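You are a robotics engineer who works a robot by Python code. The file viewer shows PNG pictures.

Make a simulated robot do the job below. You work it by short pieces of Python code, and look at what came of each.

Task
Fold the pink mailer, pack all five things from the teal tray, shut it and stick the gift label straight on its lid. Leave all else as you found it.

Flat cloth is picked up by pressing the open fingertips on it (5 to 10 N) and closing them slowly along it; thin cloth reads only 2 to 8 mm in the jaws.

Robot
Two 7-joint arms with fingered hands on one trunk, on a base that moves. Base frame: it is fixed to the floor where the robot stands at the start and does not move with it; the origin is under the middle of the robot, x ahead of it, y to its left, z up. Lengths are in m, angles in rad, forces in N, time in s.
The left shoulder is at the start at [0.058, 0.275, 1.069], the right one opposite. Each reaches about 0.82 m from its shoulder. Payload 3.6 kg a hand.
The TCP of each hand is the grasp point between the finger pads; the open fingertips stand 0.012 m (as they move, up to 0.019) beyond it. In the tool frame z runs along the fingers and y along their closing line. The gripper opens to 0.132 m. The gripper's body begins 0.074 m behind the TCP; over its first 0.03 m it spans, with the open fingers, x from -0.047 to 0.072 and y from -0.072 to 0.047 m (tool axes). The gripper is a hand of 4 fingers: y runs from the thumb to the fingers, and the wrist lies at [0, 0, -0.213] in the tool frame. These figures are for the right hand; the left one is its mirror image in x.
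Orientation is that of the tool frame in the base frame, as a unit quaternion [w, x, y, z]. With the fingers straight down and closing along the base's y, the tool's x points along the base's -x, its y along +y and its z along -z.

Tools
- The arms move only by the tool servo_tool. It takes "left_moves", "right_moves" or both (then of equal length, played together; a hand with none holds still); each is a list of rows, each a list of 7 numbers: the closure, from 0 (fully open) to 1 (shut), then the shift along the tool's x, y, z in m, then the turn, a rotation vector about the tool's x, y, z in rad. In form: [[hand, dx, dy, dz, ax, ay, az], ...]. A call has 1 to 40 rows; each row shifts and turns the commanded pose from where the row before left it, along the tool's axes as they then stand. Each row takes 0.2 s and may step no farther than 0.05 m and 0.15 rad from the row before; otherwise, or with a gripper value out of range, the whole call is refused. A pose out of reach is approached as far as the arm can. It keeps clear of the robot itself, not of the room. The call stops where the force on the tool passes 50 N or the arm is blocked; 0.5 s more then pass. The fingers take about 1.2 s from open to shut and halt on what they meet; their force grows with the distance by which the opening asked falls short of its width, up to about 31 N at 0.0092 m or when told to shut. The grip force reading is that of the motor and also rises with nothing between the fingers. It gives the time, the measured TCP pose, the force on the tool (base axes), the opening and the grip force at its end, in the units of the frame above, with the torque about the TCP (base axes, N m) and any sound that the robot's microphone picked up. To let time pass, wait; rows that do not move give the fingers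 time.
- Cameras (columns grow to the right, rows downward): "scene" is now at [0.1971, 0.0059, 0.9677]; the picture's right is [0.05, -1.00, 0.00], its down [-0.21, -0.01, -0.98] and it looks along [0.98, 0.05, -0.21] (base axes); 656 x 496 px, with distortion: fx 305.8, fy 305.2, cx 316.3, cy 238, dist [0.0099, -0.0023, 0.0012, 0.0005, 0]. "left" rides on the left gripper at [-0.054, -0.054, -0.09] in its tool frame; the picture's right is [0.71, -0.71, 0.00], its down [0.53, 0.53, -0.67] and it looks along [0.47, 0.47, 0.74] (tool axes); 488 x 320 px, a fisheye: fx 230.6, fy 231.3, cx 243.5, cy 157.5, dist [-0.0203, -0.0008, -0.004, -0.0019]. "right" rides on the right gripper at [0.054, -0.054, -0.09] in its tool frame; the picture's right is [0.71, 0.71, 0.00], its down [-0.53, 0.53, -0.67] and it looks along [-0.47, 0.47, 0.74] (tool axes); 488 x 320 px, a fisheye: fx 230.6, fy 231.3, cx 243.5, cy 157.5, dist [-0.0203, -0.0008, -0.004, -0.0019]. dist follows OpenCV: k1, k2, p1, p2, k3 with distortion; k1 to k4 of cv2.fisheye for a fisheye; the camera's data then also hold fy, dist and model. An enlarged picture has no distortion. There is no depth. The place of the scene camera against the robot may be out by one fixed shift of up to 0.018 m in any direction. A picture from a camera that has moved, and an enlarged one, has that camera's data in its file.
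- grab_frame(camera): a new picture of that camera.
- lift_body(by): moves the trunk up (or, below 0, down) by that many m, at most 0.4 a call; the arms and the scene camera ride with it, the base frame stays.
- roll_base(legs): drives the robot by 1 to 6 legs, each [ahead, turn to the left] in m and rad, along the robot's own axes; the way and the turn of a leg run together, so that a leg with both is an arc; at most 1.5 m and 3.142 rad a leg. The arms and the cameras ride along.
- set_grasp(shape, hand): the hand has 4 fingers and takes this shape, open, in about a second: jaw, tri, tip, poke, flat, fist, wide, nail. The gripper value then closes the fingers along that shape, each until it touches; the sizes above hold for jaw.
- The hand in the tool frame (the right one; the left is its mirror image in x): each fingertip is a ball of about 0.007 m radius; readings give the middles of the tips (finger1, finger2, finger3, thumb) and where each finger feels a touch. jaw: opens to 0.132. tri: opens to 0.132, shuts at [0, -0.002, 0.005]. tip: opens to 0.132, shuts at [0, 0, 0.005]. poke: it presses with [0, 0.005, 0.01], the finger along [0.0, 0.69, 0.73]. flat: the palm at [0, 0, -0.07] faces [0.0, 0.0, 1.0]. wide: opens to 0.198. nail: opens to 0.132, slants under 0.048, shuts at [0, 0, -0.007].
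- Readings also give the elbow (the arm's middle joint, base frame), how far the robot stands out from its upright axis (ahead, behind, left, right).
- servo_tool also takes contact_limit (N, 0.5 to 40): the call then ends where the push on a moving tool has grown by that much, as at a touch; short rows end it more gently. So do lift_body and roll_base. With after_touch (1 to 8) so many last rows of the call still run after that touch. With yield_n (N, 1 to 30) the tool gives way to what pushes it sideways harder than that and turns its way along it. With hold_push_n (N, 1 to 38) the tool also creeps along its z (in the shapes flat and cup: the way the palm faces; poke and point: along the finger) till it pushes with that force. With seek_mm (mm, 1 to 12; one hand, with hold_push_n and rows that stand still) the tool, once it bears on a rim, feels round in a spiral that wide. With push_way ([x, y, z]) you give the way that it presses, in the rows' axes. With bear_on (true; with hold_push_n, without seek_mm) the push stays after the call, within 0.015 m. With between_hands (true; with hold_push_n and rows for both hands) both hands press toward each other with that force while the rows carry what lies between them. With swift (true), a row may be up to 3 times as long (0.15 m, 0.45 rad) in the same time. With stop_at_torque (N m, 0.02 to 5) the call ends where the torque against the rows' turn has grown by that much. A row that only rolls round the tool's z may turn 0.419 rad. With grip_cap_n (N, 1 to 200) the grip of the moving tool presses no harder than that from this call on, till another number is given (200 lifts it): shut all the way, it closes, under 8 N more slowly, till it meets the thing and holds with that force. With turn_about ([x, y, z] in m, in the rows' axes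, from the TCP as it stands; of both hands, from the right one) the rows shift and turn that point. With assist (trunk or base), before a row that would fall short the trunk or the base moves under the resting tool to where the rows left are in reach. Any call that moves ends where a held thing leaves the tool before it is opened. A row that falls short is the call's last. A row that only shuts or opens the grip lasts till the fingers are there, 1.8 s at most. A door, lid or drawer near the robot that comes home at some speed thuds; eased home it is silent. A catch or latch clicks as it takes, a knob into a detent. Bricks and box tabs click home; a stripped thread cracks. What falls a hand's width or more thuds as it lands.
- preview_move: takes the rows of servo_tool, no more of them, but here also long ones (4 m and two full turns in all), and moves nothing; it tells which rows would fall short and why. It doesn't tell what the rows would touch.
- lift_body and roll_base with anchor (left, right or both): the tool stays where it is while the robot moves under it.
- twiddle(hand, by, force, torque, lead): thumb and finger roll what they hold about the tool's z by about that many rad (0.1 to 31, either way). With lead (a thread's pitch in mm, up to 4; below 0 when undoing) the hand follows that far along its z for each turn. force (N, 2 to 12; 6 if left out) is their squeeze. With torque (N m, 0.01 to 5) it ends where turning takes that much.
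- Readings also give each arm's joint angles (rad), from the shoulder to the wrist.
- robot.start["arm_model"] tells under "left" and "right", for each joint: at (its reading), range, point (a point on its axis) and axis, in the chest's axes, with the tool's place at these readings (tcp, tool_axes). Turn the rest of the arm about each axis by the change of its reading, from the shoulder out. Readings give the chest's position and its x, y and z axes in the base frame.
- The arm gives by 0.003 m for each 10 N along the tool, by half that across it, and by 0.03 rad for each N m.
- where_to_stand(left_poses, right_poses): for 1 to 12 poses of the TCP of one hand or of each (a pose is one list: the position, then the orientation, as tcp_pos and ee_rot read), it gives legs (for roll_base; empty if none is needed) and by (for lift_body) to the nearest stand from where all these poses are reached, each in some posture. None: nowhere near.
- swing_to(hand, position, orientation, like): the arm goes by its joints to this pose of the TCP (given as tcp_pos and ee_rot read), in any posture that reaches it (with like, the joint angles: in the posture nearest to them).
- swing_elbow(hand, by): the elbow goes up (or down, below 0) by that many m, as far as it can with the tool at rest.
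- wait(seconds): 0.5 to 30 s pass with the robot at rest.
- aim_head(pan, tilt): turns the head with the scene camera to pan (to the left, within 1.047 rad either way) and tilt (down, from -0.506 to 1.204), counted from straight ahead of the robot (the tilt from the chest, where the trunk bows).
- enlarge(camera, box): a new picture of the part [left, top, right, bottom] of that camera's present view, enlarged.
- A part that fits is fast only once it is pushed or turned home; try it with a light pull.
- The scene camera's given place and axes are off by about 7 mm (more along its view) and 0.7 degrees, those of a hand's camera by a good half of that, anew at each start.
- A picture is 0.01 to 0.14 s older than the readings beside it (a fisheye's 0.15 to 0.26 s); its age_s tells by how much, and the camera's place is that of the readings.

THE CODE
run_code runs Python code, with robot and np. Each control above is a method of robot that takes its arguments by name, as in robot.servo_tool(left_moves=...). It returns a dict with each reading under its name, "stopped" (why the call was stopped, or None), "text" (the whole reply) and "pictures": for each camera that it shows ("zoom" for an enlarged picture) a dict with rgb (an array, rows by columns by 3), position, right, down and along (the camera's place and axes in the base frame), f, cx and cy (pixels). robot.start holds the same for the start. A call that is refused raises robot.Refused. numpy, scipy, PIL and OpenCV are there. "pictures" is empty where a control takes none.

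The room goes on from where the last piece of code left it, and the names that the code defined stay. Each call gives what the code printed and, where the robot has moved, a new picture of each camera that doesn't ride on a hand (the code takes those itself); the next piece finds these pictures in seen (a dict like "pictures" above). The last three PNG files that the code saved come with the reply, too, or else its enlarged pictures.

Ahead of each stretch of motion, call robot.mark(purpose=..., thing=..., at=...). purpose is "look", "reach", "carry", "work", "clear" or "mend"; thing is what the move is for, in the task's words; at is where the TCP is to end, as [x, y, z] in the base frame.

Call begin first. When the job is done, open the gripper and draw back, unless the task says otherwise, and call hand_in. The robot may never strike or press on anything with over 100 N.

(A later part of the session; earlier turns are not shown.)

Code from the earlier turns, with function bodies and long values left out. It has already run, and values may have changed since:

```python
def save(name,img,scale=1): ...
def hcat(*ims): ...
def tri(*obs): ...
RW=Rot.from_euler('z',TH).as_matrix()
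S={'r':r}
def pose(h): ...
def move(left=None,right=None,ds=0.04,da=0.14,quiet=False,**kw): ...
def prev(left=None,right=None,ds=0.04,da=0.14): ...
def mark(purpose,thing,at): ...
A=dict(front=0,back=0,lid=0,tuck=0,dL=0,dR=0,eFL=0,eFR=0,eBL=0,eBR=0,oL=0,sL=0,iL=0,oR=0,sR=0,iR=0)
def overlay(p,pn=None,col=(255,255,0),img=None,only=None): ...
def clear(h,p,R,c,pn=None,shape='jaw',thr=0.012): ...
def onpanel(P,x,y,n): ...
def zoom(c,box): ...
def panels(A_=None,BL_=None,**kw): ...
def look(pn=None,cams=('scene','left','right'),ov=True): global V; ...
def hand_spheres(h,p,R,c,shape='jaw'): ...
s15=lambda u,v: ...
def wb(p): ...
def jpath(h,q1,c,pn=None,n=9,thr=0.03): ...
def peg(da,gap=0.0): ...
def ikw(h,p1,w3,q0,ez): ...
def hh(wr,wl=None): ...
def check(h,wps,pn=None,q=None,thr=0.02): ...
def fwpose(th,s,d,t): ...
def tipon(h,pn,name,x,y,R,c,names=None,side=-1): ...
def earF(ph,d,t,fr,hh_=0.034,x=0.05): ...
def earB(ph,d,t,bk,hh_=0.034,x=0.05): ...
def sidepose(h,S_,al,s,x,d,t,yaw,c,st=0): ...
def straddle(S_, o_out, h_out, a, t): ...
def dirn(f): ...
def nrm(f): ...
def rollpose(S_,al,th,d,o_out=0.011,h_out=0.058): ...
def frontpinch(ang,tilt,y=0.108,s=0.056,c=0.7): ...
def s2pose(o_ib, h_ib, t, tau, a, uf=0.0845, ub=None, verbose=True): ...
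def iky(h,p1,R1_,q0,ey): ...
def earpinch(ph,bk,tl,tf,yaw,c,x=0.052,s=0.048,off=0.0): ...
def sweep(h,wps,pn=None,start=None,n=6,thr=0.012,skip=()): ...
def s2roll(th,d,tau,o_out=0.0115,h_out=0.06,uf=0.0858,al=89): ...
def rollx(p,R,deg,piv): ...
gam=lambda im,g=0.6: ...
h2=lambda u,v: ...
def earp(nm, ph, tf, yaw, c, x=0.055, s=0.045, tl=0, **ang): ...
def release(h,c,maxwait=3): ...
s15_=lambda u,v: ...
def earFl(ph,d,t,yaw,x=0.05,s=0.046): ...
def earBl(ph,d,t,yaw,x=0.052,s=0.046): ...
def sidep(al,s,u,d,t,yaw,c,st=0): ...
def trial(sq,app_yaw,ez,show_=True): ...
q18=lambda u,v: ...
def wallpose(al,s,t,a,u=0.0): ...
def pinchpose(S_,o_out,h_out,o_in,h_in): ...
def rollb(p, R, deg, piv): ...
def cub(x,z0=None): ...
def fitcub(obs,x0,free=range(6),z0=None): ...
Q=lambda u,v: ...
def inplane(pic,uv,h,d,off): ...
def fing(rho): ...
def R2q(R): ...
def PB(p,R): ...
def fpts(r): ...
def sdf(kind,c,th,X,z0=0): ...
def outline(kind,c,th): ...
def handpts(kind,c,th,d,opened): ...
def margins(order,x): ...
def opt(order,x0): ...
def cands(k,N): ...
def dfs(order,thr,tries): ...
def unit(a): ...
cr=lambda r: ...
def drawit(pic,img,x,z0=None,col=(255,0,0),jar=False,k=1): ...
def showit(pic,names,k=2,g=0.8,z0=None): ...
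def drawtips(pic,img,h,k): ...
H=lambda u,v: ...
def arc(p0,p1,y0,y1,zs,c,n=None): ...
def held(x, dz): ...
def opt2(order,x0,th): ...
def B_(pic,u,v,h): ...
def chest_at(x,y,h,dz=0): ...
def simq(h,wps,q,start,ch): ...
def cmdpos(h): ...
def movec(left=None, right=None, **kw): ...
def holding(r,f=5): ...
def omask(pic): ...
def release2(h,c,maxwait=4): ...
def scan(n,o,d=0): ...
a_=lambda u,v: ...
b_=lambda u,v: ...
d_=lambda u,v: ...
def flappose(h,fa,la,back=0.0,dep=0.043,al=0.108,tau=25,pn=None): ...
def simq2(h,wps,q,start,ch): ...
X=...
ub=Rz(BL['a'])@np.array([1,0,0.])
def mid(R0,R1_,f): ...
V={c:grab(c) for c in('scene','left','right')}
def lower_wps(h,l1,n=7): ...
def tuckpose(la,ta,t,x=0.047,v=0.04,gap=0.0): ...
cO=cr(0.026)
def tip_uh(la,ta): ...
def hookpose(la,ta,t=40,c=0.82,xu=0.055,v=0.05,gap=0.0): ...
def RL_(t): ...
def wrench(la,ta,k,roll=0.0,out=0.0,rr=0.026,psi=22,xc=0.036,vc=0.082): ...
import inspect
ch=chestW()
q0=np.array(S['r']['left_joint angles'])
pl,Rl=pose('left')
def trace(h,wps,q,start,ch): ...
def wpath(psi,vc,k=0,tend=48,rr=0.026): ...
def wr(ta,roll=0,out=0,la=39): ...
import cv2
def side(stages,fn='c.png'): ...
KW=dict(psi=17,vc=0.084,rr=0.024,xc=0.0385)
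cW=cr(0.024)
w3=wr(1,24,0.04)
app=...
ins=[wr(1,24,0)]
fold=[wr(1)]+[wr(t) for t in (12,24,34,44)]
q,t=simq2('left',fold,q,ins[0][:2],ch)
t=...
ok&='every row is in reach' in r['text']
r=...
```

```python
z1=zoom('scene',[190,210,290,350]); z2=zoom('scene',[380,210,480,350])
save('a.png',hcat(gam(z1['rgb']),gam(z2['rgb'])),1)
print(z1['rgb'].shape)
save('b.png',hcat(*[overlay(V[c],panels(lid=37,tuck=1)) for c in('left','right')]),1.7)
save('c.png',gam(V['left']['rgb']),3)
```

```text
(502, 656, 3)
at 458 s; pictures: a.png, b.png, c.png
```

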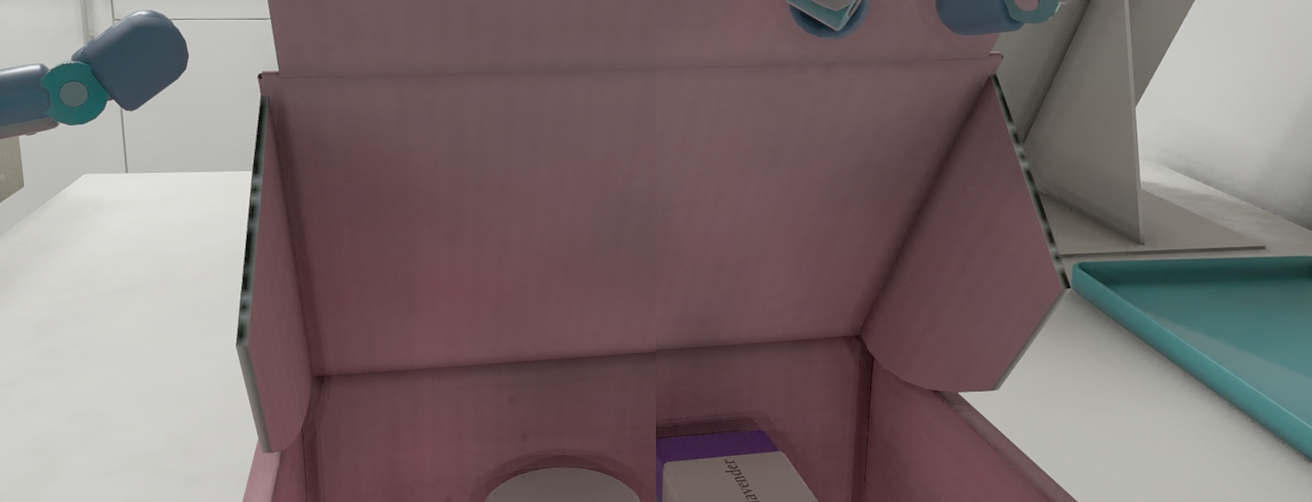

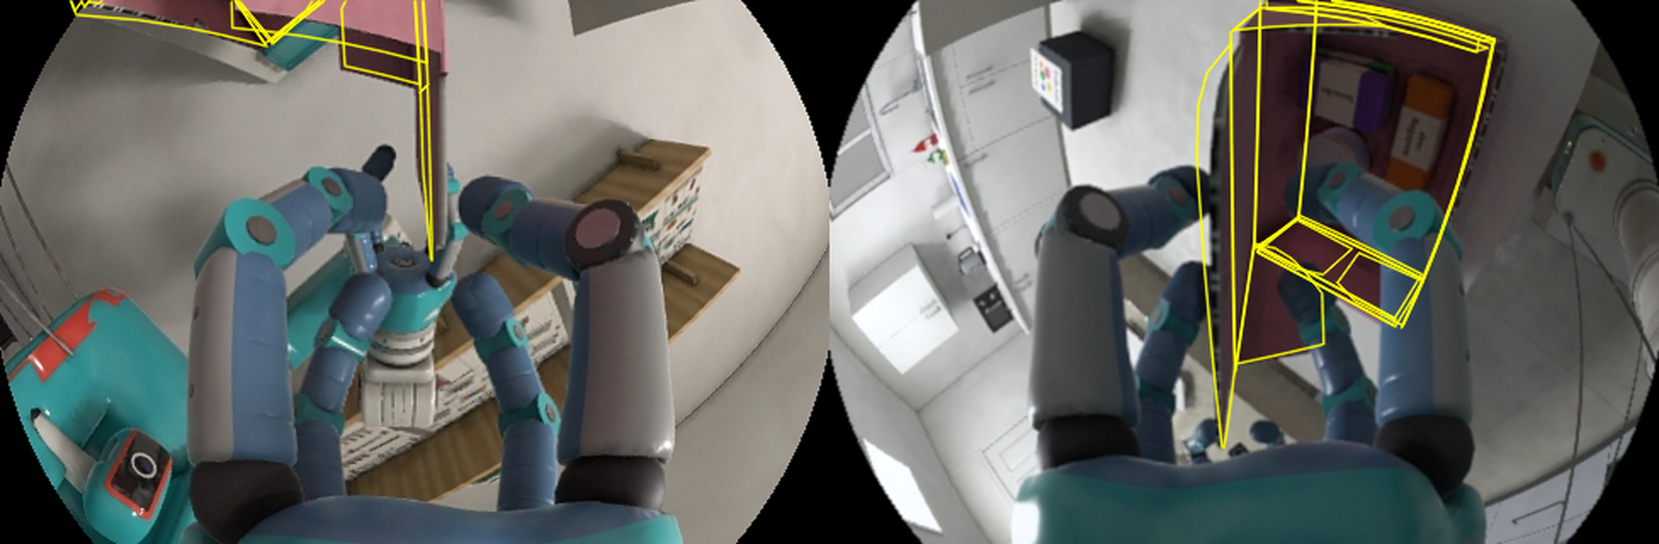

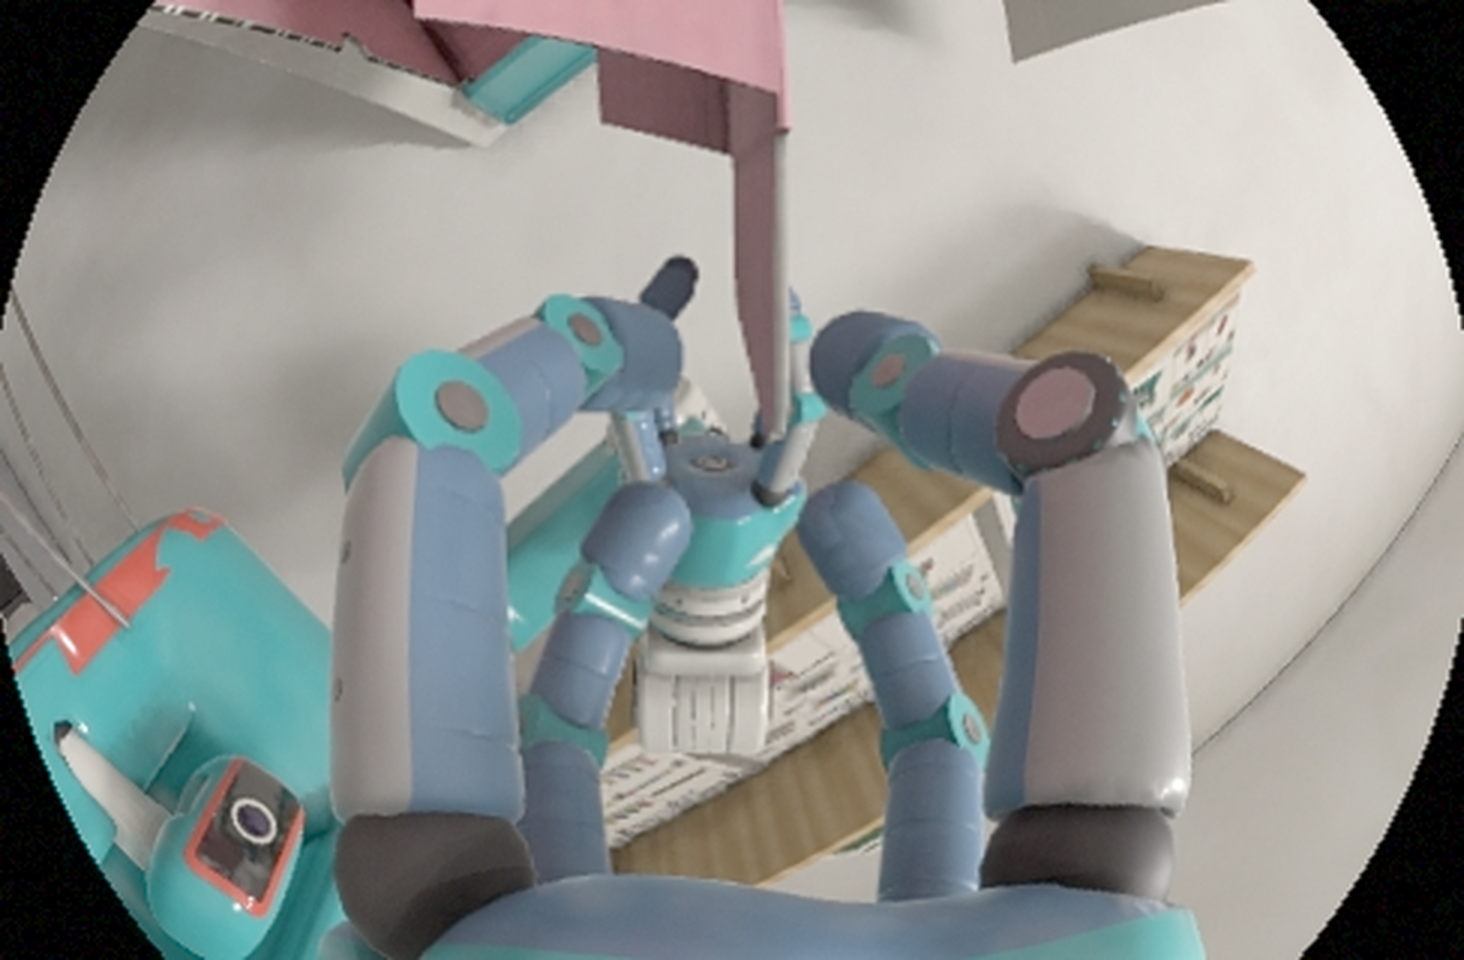

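```python
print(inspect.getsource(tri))
X=tri([(V['left'],(260,43.3)),(z1,(262,77))]); print(X)
X=X[0] if isinstance(X,tuple) else X
for la in (39,38,37,36):
    P=panels(lid=la,tuck=1)['lid']; M=P[0]; print(la,(M[:3,:3].T@(X-M[:3,3])).round(4))
zl=zoom('left',[200,20,320,180]); 
save('a.png',hcat(*[overlay(zl,panels(lid=la,tuck=1)) for la in (37,36)]),1.2)
```

```text
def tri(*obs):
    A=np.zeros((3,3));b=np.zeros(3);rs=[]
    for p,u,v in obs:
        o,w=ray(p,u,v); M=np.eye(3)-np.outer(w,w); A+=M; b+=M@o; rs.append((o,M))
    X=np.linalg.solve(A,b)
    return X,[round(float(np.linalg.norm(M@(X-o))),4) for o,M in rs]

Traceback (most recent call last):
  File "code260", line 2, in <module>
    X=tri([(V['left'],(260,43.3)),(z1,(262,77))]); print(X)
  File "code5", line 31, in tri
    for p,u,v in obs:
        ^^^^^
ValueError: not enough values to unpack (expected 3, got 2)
at 458 s; pictures: none, as the robot has not moved
```

```python
X,e=tri((V['left'],260,43.3),(z1,262,77)); print(X,e)
for la in (39,38,37,36):
    P=panels(lid=la,tuck=1)['lid']; M=P[0]; print(la,(M[:3,:3].T@(X-M[:3,3])).round(4))
zl=zoom('left',[200,20,320,180]); 
save('a.png',hcat(*[overlay(zl,panels(lid=la,tuck=1)) for la in (37,36)]),1.2)
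```

```text
[0.1182 0.0838 1.0201] [0.0004, 0.0004]
39 [ 0.1454  0.1086 -0.0095]
38 [ 0.1455  0.1086 -0.007 ]
37 [ 0.1456  0.1086 -0.0044]
36 [ 0.1457  0.1086 -0.0019]
at 458 s; pictures: a.png
```

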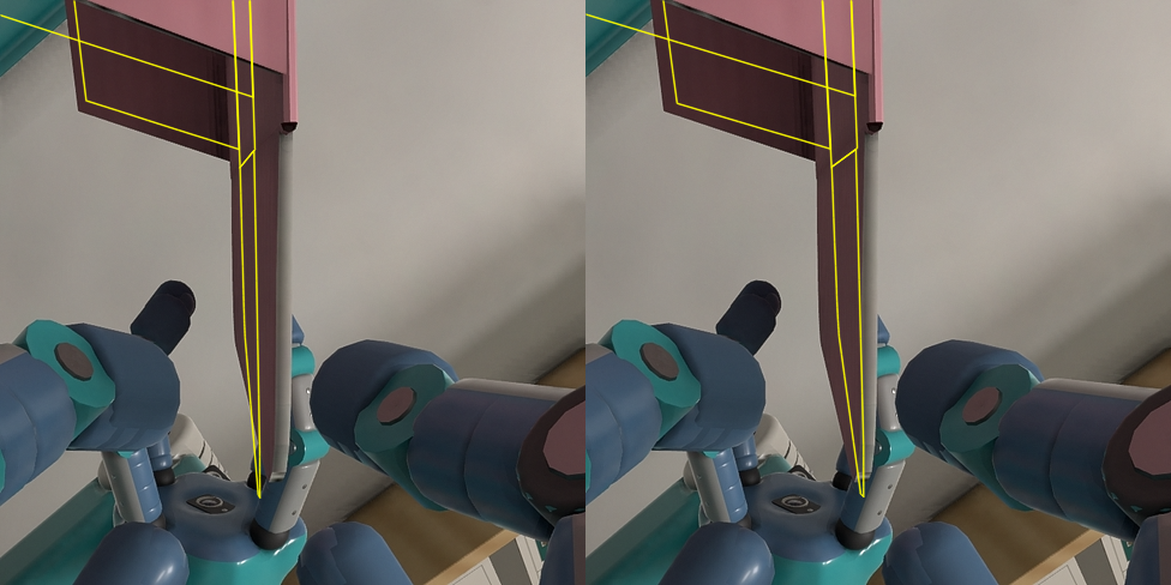

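```python
A['lid']=38.2; A['tuck']=2
M=panels()['lid'][0]; dLf=-0.003*M[:3,0]-0.0055*M[:3,2]
def wr(ta,roll=0,out=0,la=38.2):
    p,R,c=wrench(la,ta,0,roll,out,**KW); return p+dLf,R,c
ins=[wr(2,24,0.026),wr(2,24,0.008),wr(2,16,0)]
fold=[wr(2)]+[wr(t,la=l) for t,l in ((9,38.6),(16,39.2),(24,40))]
r=prev(left=ins+fold)
if 'every row is in reach' in r['text']:
    mark('reach','tuck flap of the mailer lid',ins[-1][0])
    r=movec(left=ins,contact_limit=2.5)
    look(panels())
    print(S['r'].get('left_touch'),S['r'].get('right_touch'))
```

```text
9 rows: every row is in reach
left fingertips at the last pose, as now bent (base frame): [[1.143, 0.267, 1.019], [1.166, 0.292, 1.022], [1.161, 0.293, 1.056], [1.138, 0.269, 1.052]]
t 460.4 stopped: None
left p [0.0976 0.0599 1.0533] z [ 0.31 -0.92 -0.24] y [-0.95 -0.31 -0.02] F [-0.3 -0.2 -0.2] gap 0.0351 gf 0.1 elb [-0.12  0.47  1.24] q [ 1.67  0.91 -1.8   1.86 -2.06 -0.29  2.1 ]
  > right_touch: [-, -, [-0.0202, 0.0041, 0.0047], -]
  > left joints allow a turn about the tool's z of: [5.76, -1.047]
  > stops so far: 1
None [None, None, [-0.0202, 0.0041, 0.0047], None]
at 460 s; pictures: scene, a.png, b.png
```

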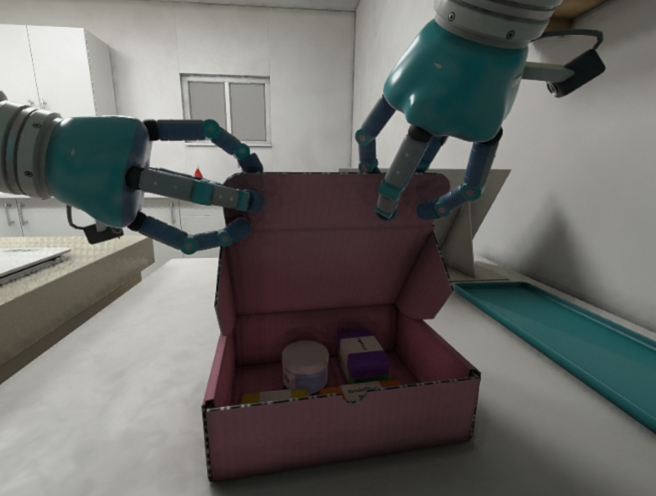

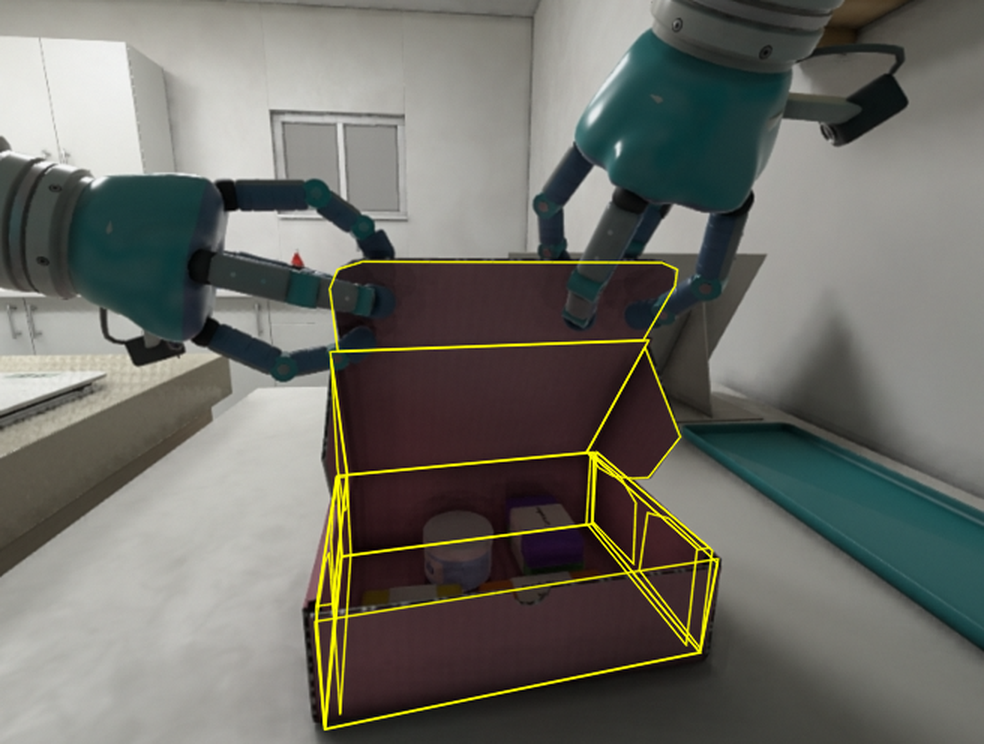

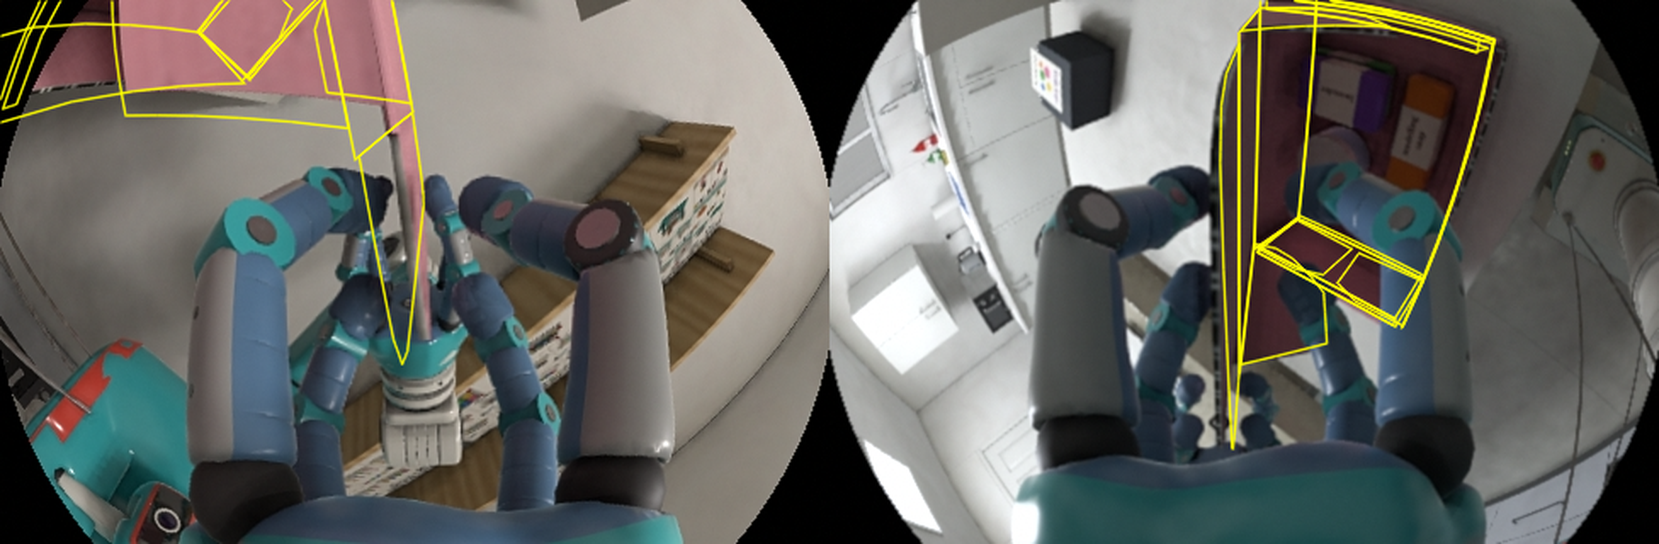

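```python
st=((38.2,2),(38.6,9),(39.2,16),(40,24))
Lw=[wr(t,la=l)+(2,) for l,t in st]
Rw=[hookpose(l,t,c=0.74,gap=g)+(2,) for (l,t),g in zip(st,(0.002,0.005,0.006,0.006))]
r=prev(left=Lw,right=Rw)
if 'every row is in reach' in r['text']:
    mark('work','tuck flap of the mailer lid',Lw[-1][0])
    r=movec(left=Lw,right=Rw,contact_limit=4)
    A['lid']=40;A['tuck']=24
    look(panels())
    print({k:v for k,v in r.items() if 'torque' in k or 'sound' in k})
    print(np.round(r['left_fingertips'],4))
```

```text
8 rows: every row is in reach
left fingertips at the last pose, as now bent (base frame): [[1.143, 0.267, 1.019], [1.166, 0.291, 1.021], [1.16, 0.293, 1.055], [1.138, 0.269, 1.051]]
right fingertips at the last pose, as now bent (base frame): [[1.107, 0.429, 1.035], [1.125, 0.4, 1.035], [1.103, 0.386, 1.057], [1.085, 0.415, 1.057]]
t 462.5 stopped: None
left p [0.0818 0.0593 1.0392] z [ 0.39 -0.91 -0.15] y [-0.74 -0.21 -0.63] F [-2.   1.8  0. ] gap 0.0347 gf 0.1 elb [-0.14  0.5   1.12] q [ 1.2   0.91 -1.31  1.97 -2.28  0.01  1.38]
right p [ 0.0744 -0.0843  1.0503] z [ 0.64  0.1  -0.76] y [-0.64  0.62 -0.45] F [-0.3 -0.2  0.2] gap 0.0337 gf 0.1 elb [-0.01 -0.39  1.17] q [ 1.36  0.92 -1.01  2.36 -2.15  1.76  2.37]
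  > left_touch: [[-0.0227, -0.0037, 0.0079], -, [0.0242, 0.0041, 0.0051], -]
  > left joints allow a turn about the tool's z of: [4.887, -2.443]
  > right joints allow a turn about the tool's z of: [0.698, -6.109]
  > stops so far: 1
{'left_torque': [0.22, -0.16, -0.02], 'right_torque': [0.04, 0.01, 0.0]}
[[-0.0237 -0.0001  0.0051]
 [ 0.0004  0.0238  0.0057]
 [ 0.0256  0.0006  0.0048]
 [ 0.0008 -0.0229  0.0046]]
at 463 s; pictures: scene, a.png, b.png
```

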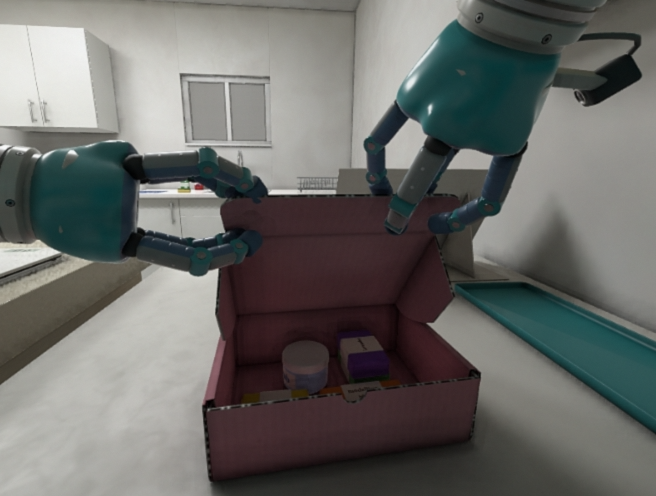

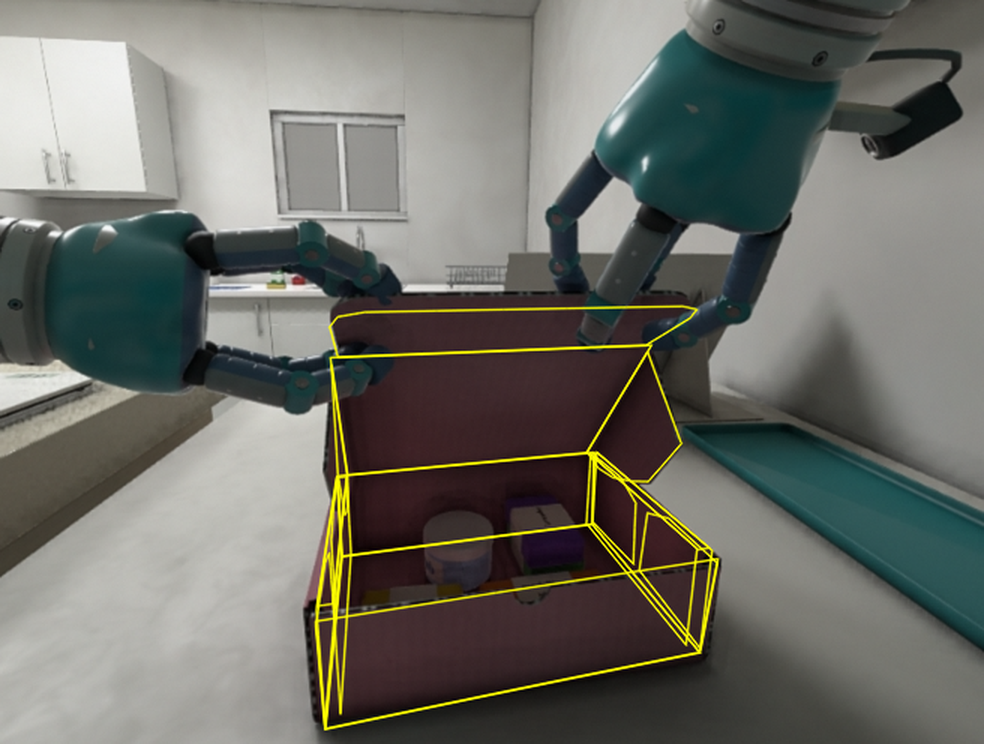

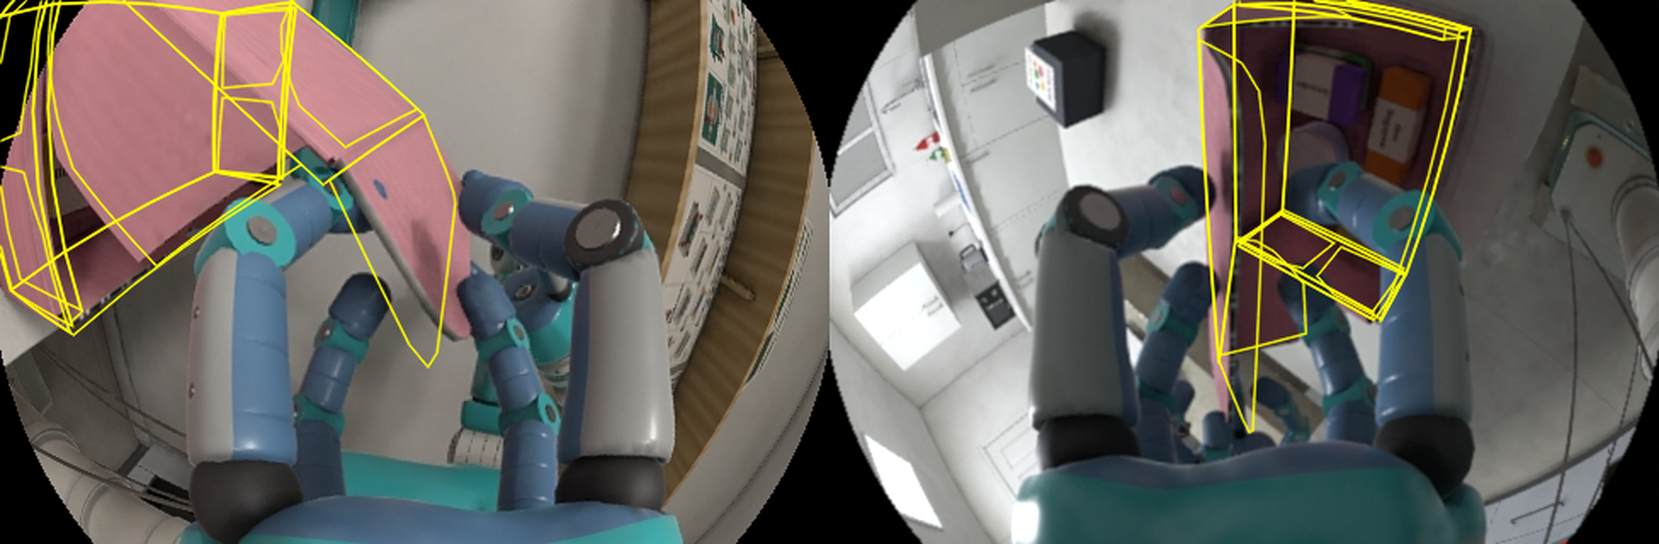

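```python
z1=zoom('scene',[190,170,290,270]); zl=zoom('left',[170,70,310,220])
save('a.png',hcat(gam(z1['rgb']),gam(zl['rgb'])),1.3); print(z1['rgb'].shape,zl['rgb'].shape)
p,R=pose('left'); r=S['r']; F=RW@np.array(r['left_force']) if False else None
print([k for k in r.keys()])
```

```text
(502, 656, 3) (488, 488, 3)
['stopped', 'text', 'time', 'left_tcp_pos', 'left_ee_rot', 'left_ft_force', 'left_torque', 'left_finger_gap', 'left_finger_force', 'left_shape', 'left_fingertips', 'left_touch', 'left_joint angles', 'left_elbow', 'right_tcp_pos', 'right_ee_rot', 'right_ft_force', 'right_torque', 'right_finger_gap', 'right_finger_force', 'right_shape', 'right_fingertips', 'right_joint angles', 'right_elbow', "left joints allow a turn about the tool's z of", "right joints allow a turn about the tool's z of", 'trunk travel left (down, up)', 'robot x, y, heading', 'stands out', 'chest position', 'chest axes', 'head pan, tilt', 'stops so far', 'pictures']
at 463 s; pictures: a.png
```

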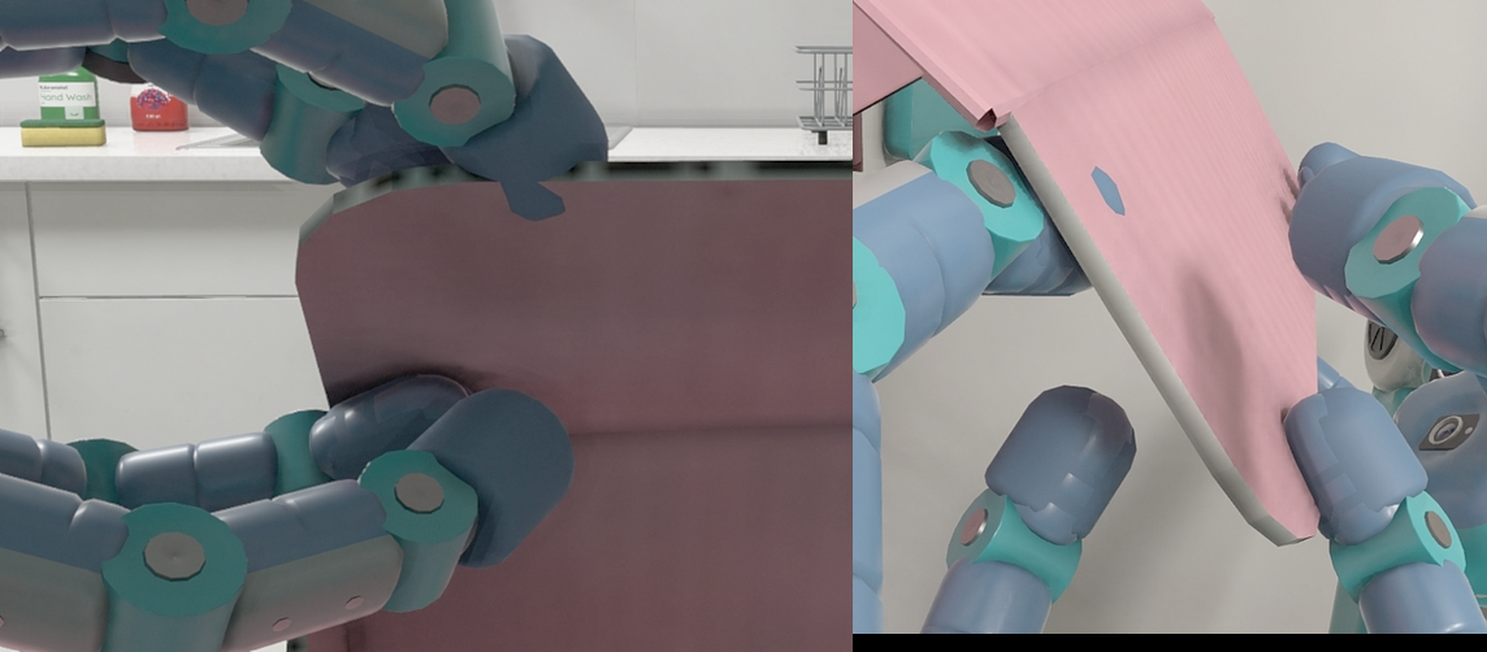

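```python
def crease_M():
    r=S['r']; p,R=pose('left'); F=RW.T@np.array(r['left_ft_force']); Tq=RW.T@np.array(r['left_torque'])
    return F,Tq
st=((40.3,29),(40.6,35))
Lw=[wr(t,la=l)+(2,) for l,t in st]
Rw=[hookpose(l,t,c=0.74,gap=0.007)+(2,) for (l,t) in st]
r=prev(left=Lw,right=Rw)
if 'every row is in reach' in r['text']:
    mark('work','tuck flap of the mailer lid',Lw[-1][0])
    r=movec(left=Lw,right=Rw,contact_limit=3)
    A['lid']=40.6;A['tuck']=35
    look(panels())
    print({k:v for k,v in r.items() if 'torque' in k or 'sound' in k})
    print(np.round(r['left_fingertips'],4))
```

```text
4 rows: every row is in reach
left fingertips at the last pose, as now bent (base frame): [[1.142, 0.268, 1.014], [1.165, 0.293, 1.009], [1.166, 0.299, 1.043], [1.143, 0.274, 1.046]]
right fingertips at the last pose, as now bent (base frame): [[1.114, 0.433, 1.025], [1.132, 0.404, 1.026], [1.11, 0.39, 1.048], [1.092, 0.419, 1.047]]
t 463.8 stopped: None
left p [0.077  0.0583 1.0288] z [ 0.42 -0.9  -0.09] y [-0.59 -0.19 -0.78] F [-0.6 -0.5 -1. ] gap 0.0339 gf 0.0 elb [-0.16  0.5   1.07] q [ 1.04  0.87 -1.18  1.99 -2.43  0.05  1.21]
right p [ 0.0654 -0.0843  1.0425] z [ 0.64  0.09 -0.77] y [-0.64  0.62 -0.46] F [ 0.2 -0.6 -0.5] gap 0.0337 gf 0.0 elb [-0.01 -0.38  1.17] q [ 1.36  0.9  -1.03  2.39 -2.17  1.78  2.4 ]
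  > left_touch: [[-0.024, -0.0045, 0.0082], -, [0.0225, 0.0038, 0.0053], -]
  > left joints allow a turn about the tool's z of: [4.538, -2.793]
  > right joints allow a turn about the tool's z of: [0.698, -6.283]
  > stops so far: 1
{'left_torque': [0.24, -0.22, -0.05], 'right_torque': [-0.01, 0.02, -0.01]}
[[-0.0259  0.0003  0.006 ]
 [ 0.0004  0.0238  0.0057]
 [ 0.0245 -0.0004  0.006 ]
 [ 0.0008 -0.0229  0.0046]]
at 464 s; pictures: scene, a.png, b.png
```

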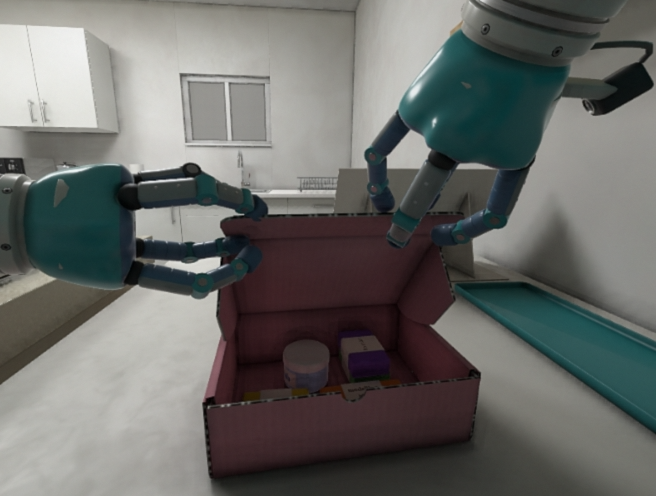

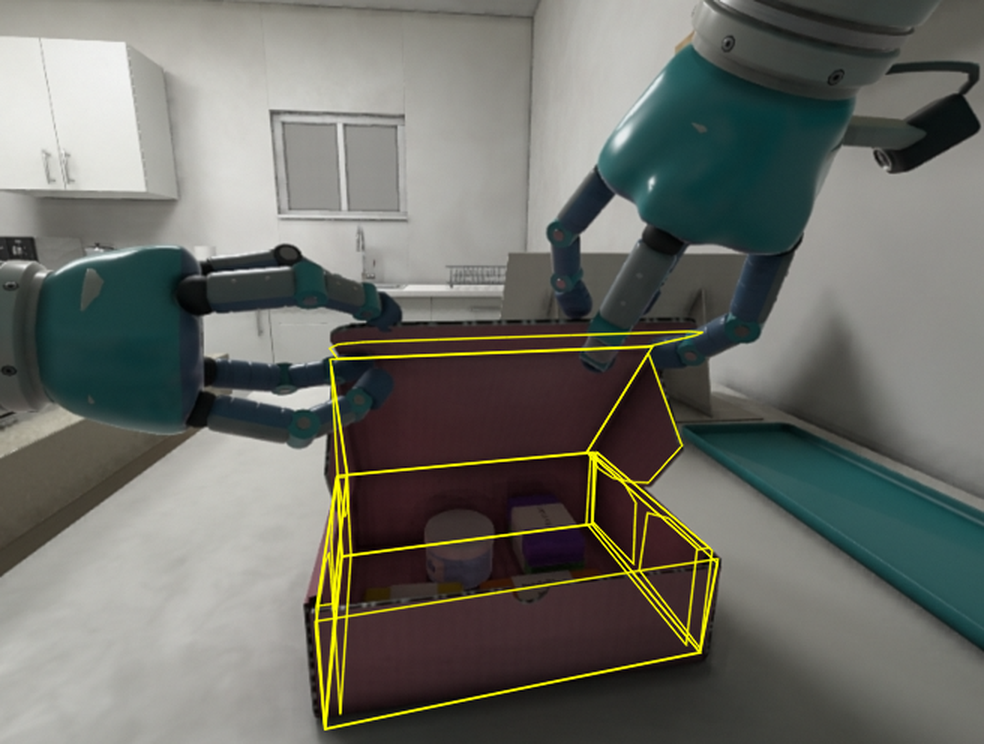

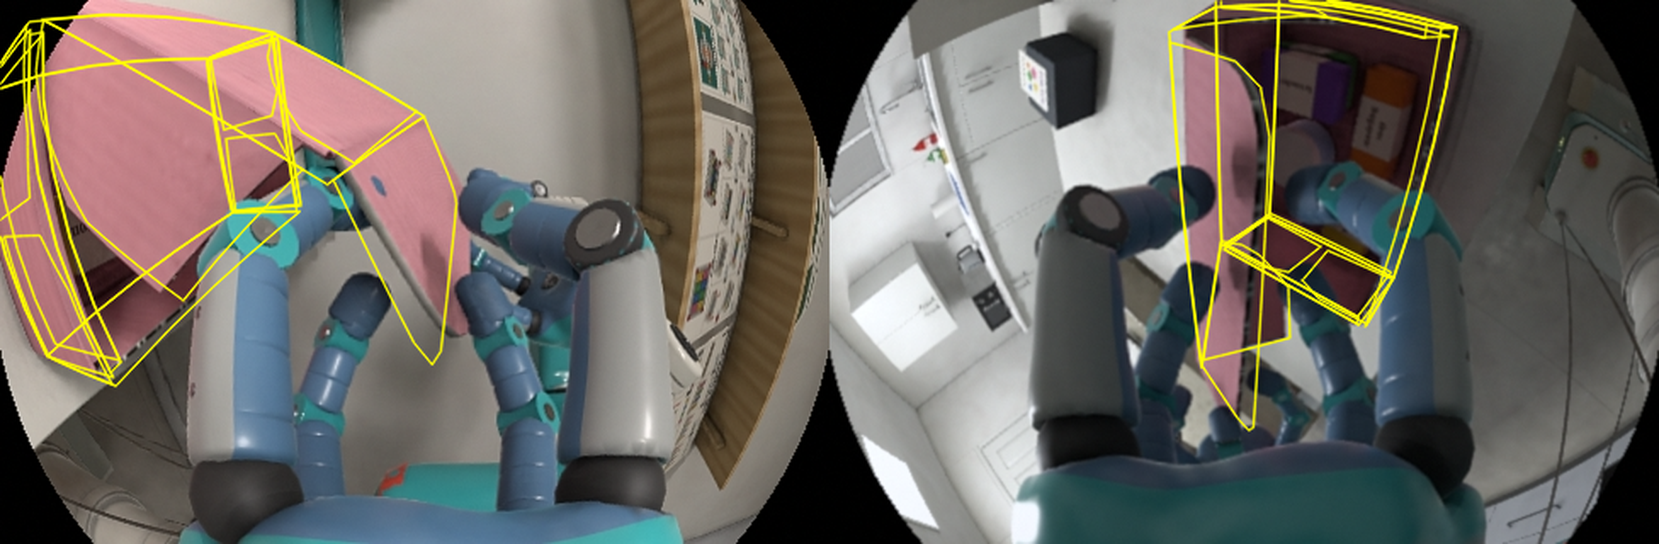

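```python
st=((41,41),(41.5,47))
Lw=[(w[0]+ub*0.001,w[1],w[2],2) for w in [wr(t,la=l) for l,t in st]]
Rw=[hookpose(l,t,c=0.74,gap=g)+(2,) for (l,t),g in zip(st,(0.006,0.005))]
r=prev(left=Lw,right=Rw)
if 'every row is in reach' in r['text']:
    mark('work','tuck flap of the mailer lid',Lw[-1][0])
    r=movec(left=Lw,right=Rw,contact_limit=3)
    A['lid']=41.5;A['tuck']=47
    look(panels())
    print({k:v for k,v in r.items() if 'torque' in k or 'sound' in k})
    print(np.round(r['left_fingertips'],4))
```

```text
4 rows: every row is in reach
left fingertips at the last pose, as now bent (base frame): [[1.143, 0.269, 1.01], [1.166, 0.293, 0.999], [1.173, 0.303, 1.031], [1.152, 0.279, 1.042]]
right fingertips at the last pose, as now bent (base frame): [[1.12, 0.438, 1.01], [1.139, 0.409, 1.011], [1.116, 0.396, 1.032], [1.098, 0.424, 1.031]]
t 465.3 stopped: None
left p [0.0722 0.0563 1.0203] z [ 0.43 -0.9  -0.03] y [-0.4  -0.16 -0.9 ] F [-0.4  1.9 -1.7] gap 0.0345 gf 0.1 elb [-0.17  0.5   1.04] q [ 0.93  0.83 -1.12  1.97 -2.58  0.01  1.04]
right p [ 0.0584 -0.0849  1.0267] z [ 0.64  0.1  -0.77] y [-0.64  0.62 -0.45] F [ 0.1  0.9 -0.1] gap 0.0337 gf 0.2 elb [-0.01 -0.39  1.16] q [ 1.32  0.9  -1.05  2.42 -2.22  1.78  2.43]
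  > left_touch: [[-0.0234, -0.0037, 0.0071], -, [0.0233, 0.0051, 0.0053], -]
  > left joints allow a turn about the tool's z of: [4.189, -3.142]
  > right joints allow a turn about the tool's z of: [0.698, -6.283]
  > stops so far: 1
{'left_torque': [0.27, -0.18, 0.0], 'right_torque': [0.02, 0.0, -0.02]}
[[-0.0238 -0.0004  0.0064]
 [ 0.0004  0.0238  0.0057]
 [ 0.0241 -0.0002  0.0058]
 [ 0.0008 -0.0229  0.0046]]
at 465 s; pictures: scene, a.png, b.png
```

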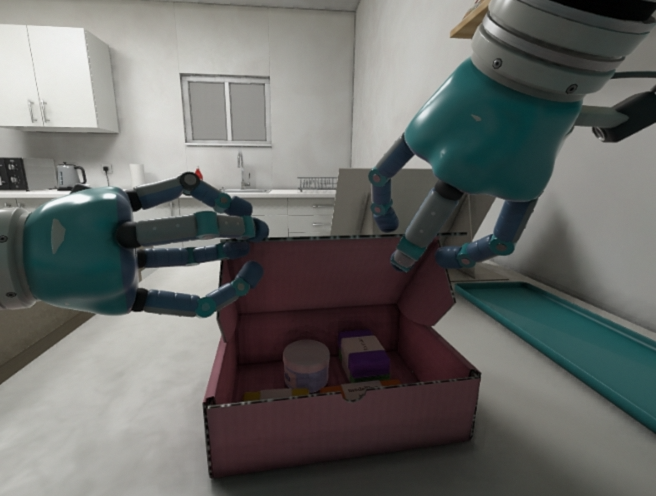

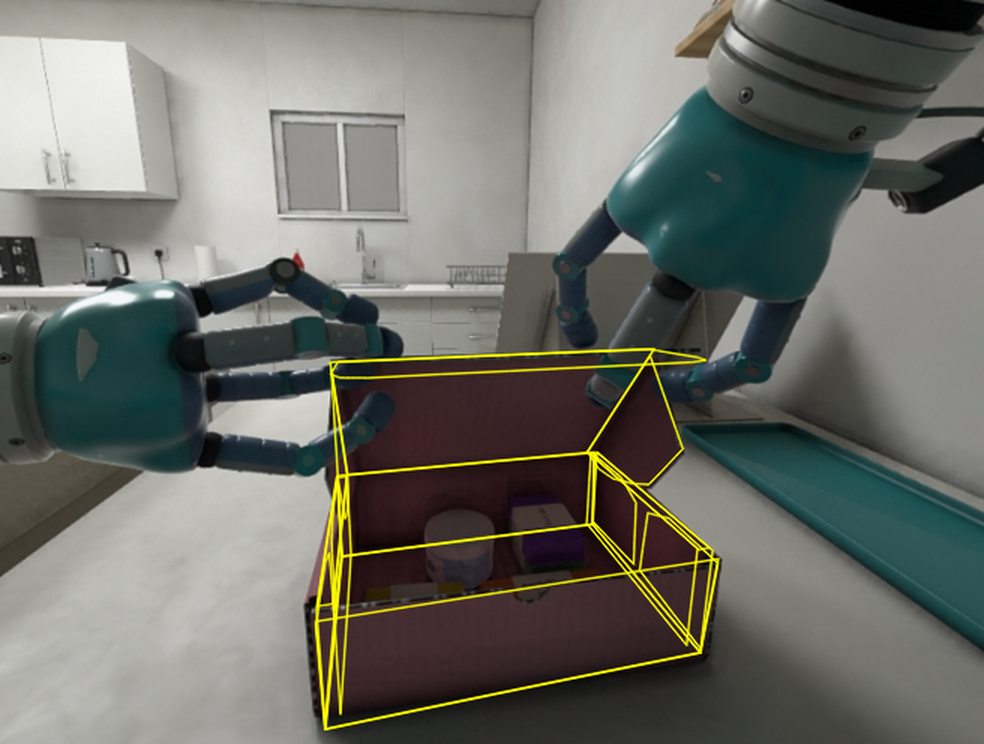

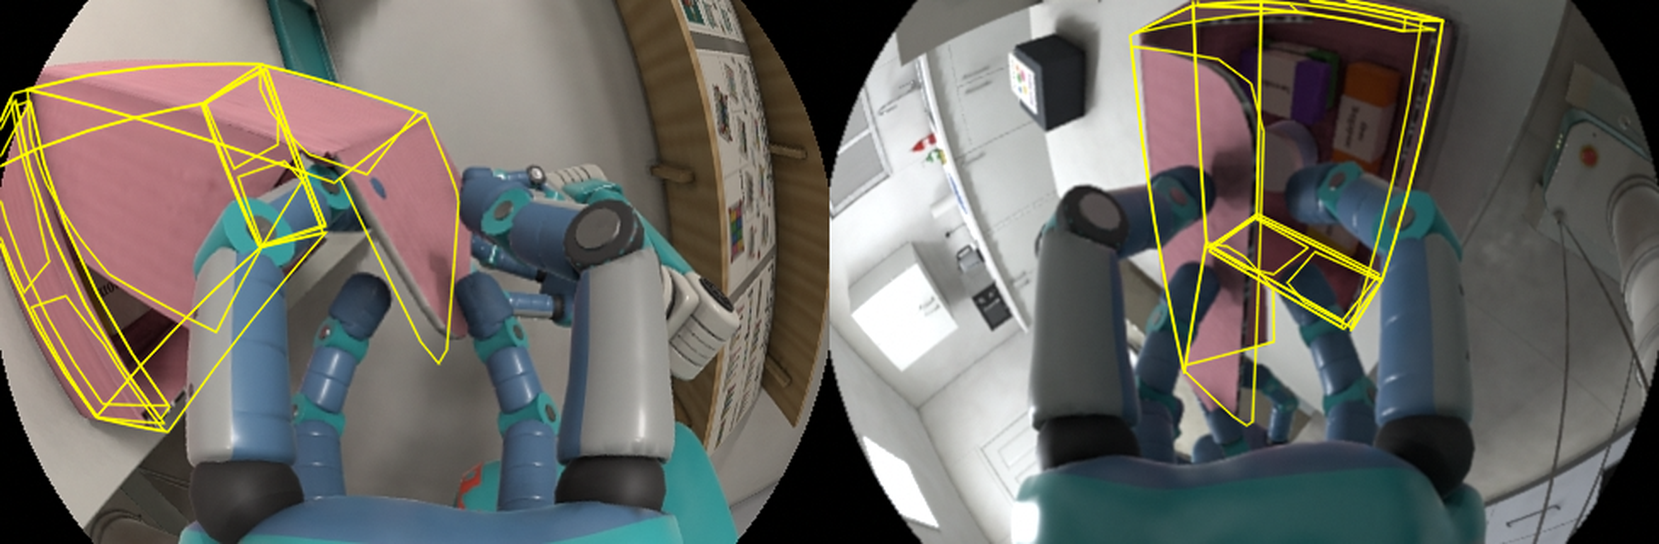

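```python
z1=zoom('scene',[180,205,290,315]); zl=zoom('left',[100,60,270,220])
save('a.png',hcat(gam(z1['rgb']),gam(zl['rgb'])),1.3)
z2=zoom('scene',[370,190,490,330]); zr=zoom('right',[160,10,340,260])
save('b.png',hcat(gam(z2['rgb']),gam(zr['rgb'])),1.3)
```

```text
at 465 s; pictures: a.png, b.png
```

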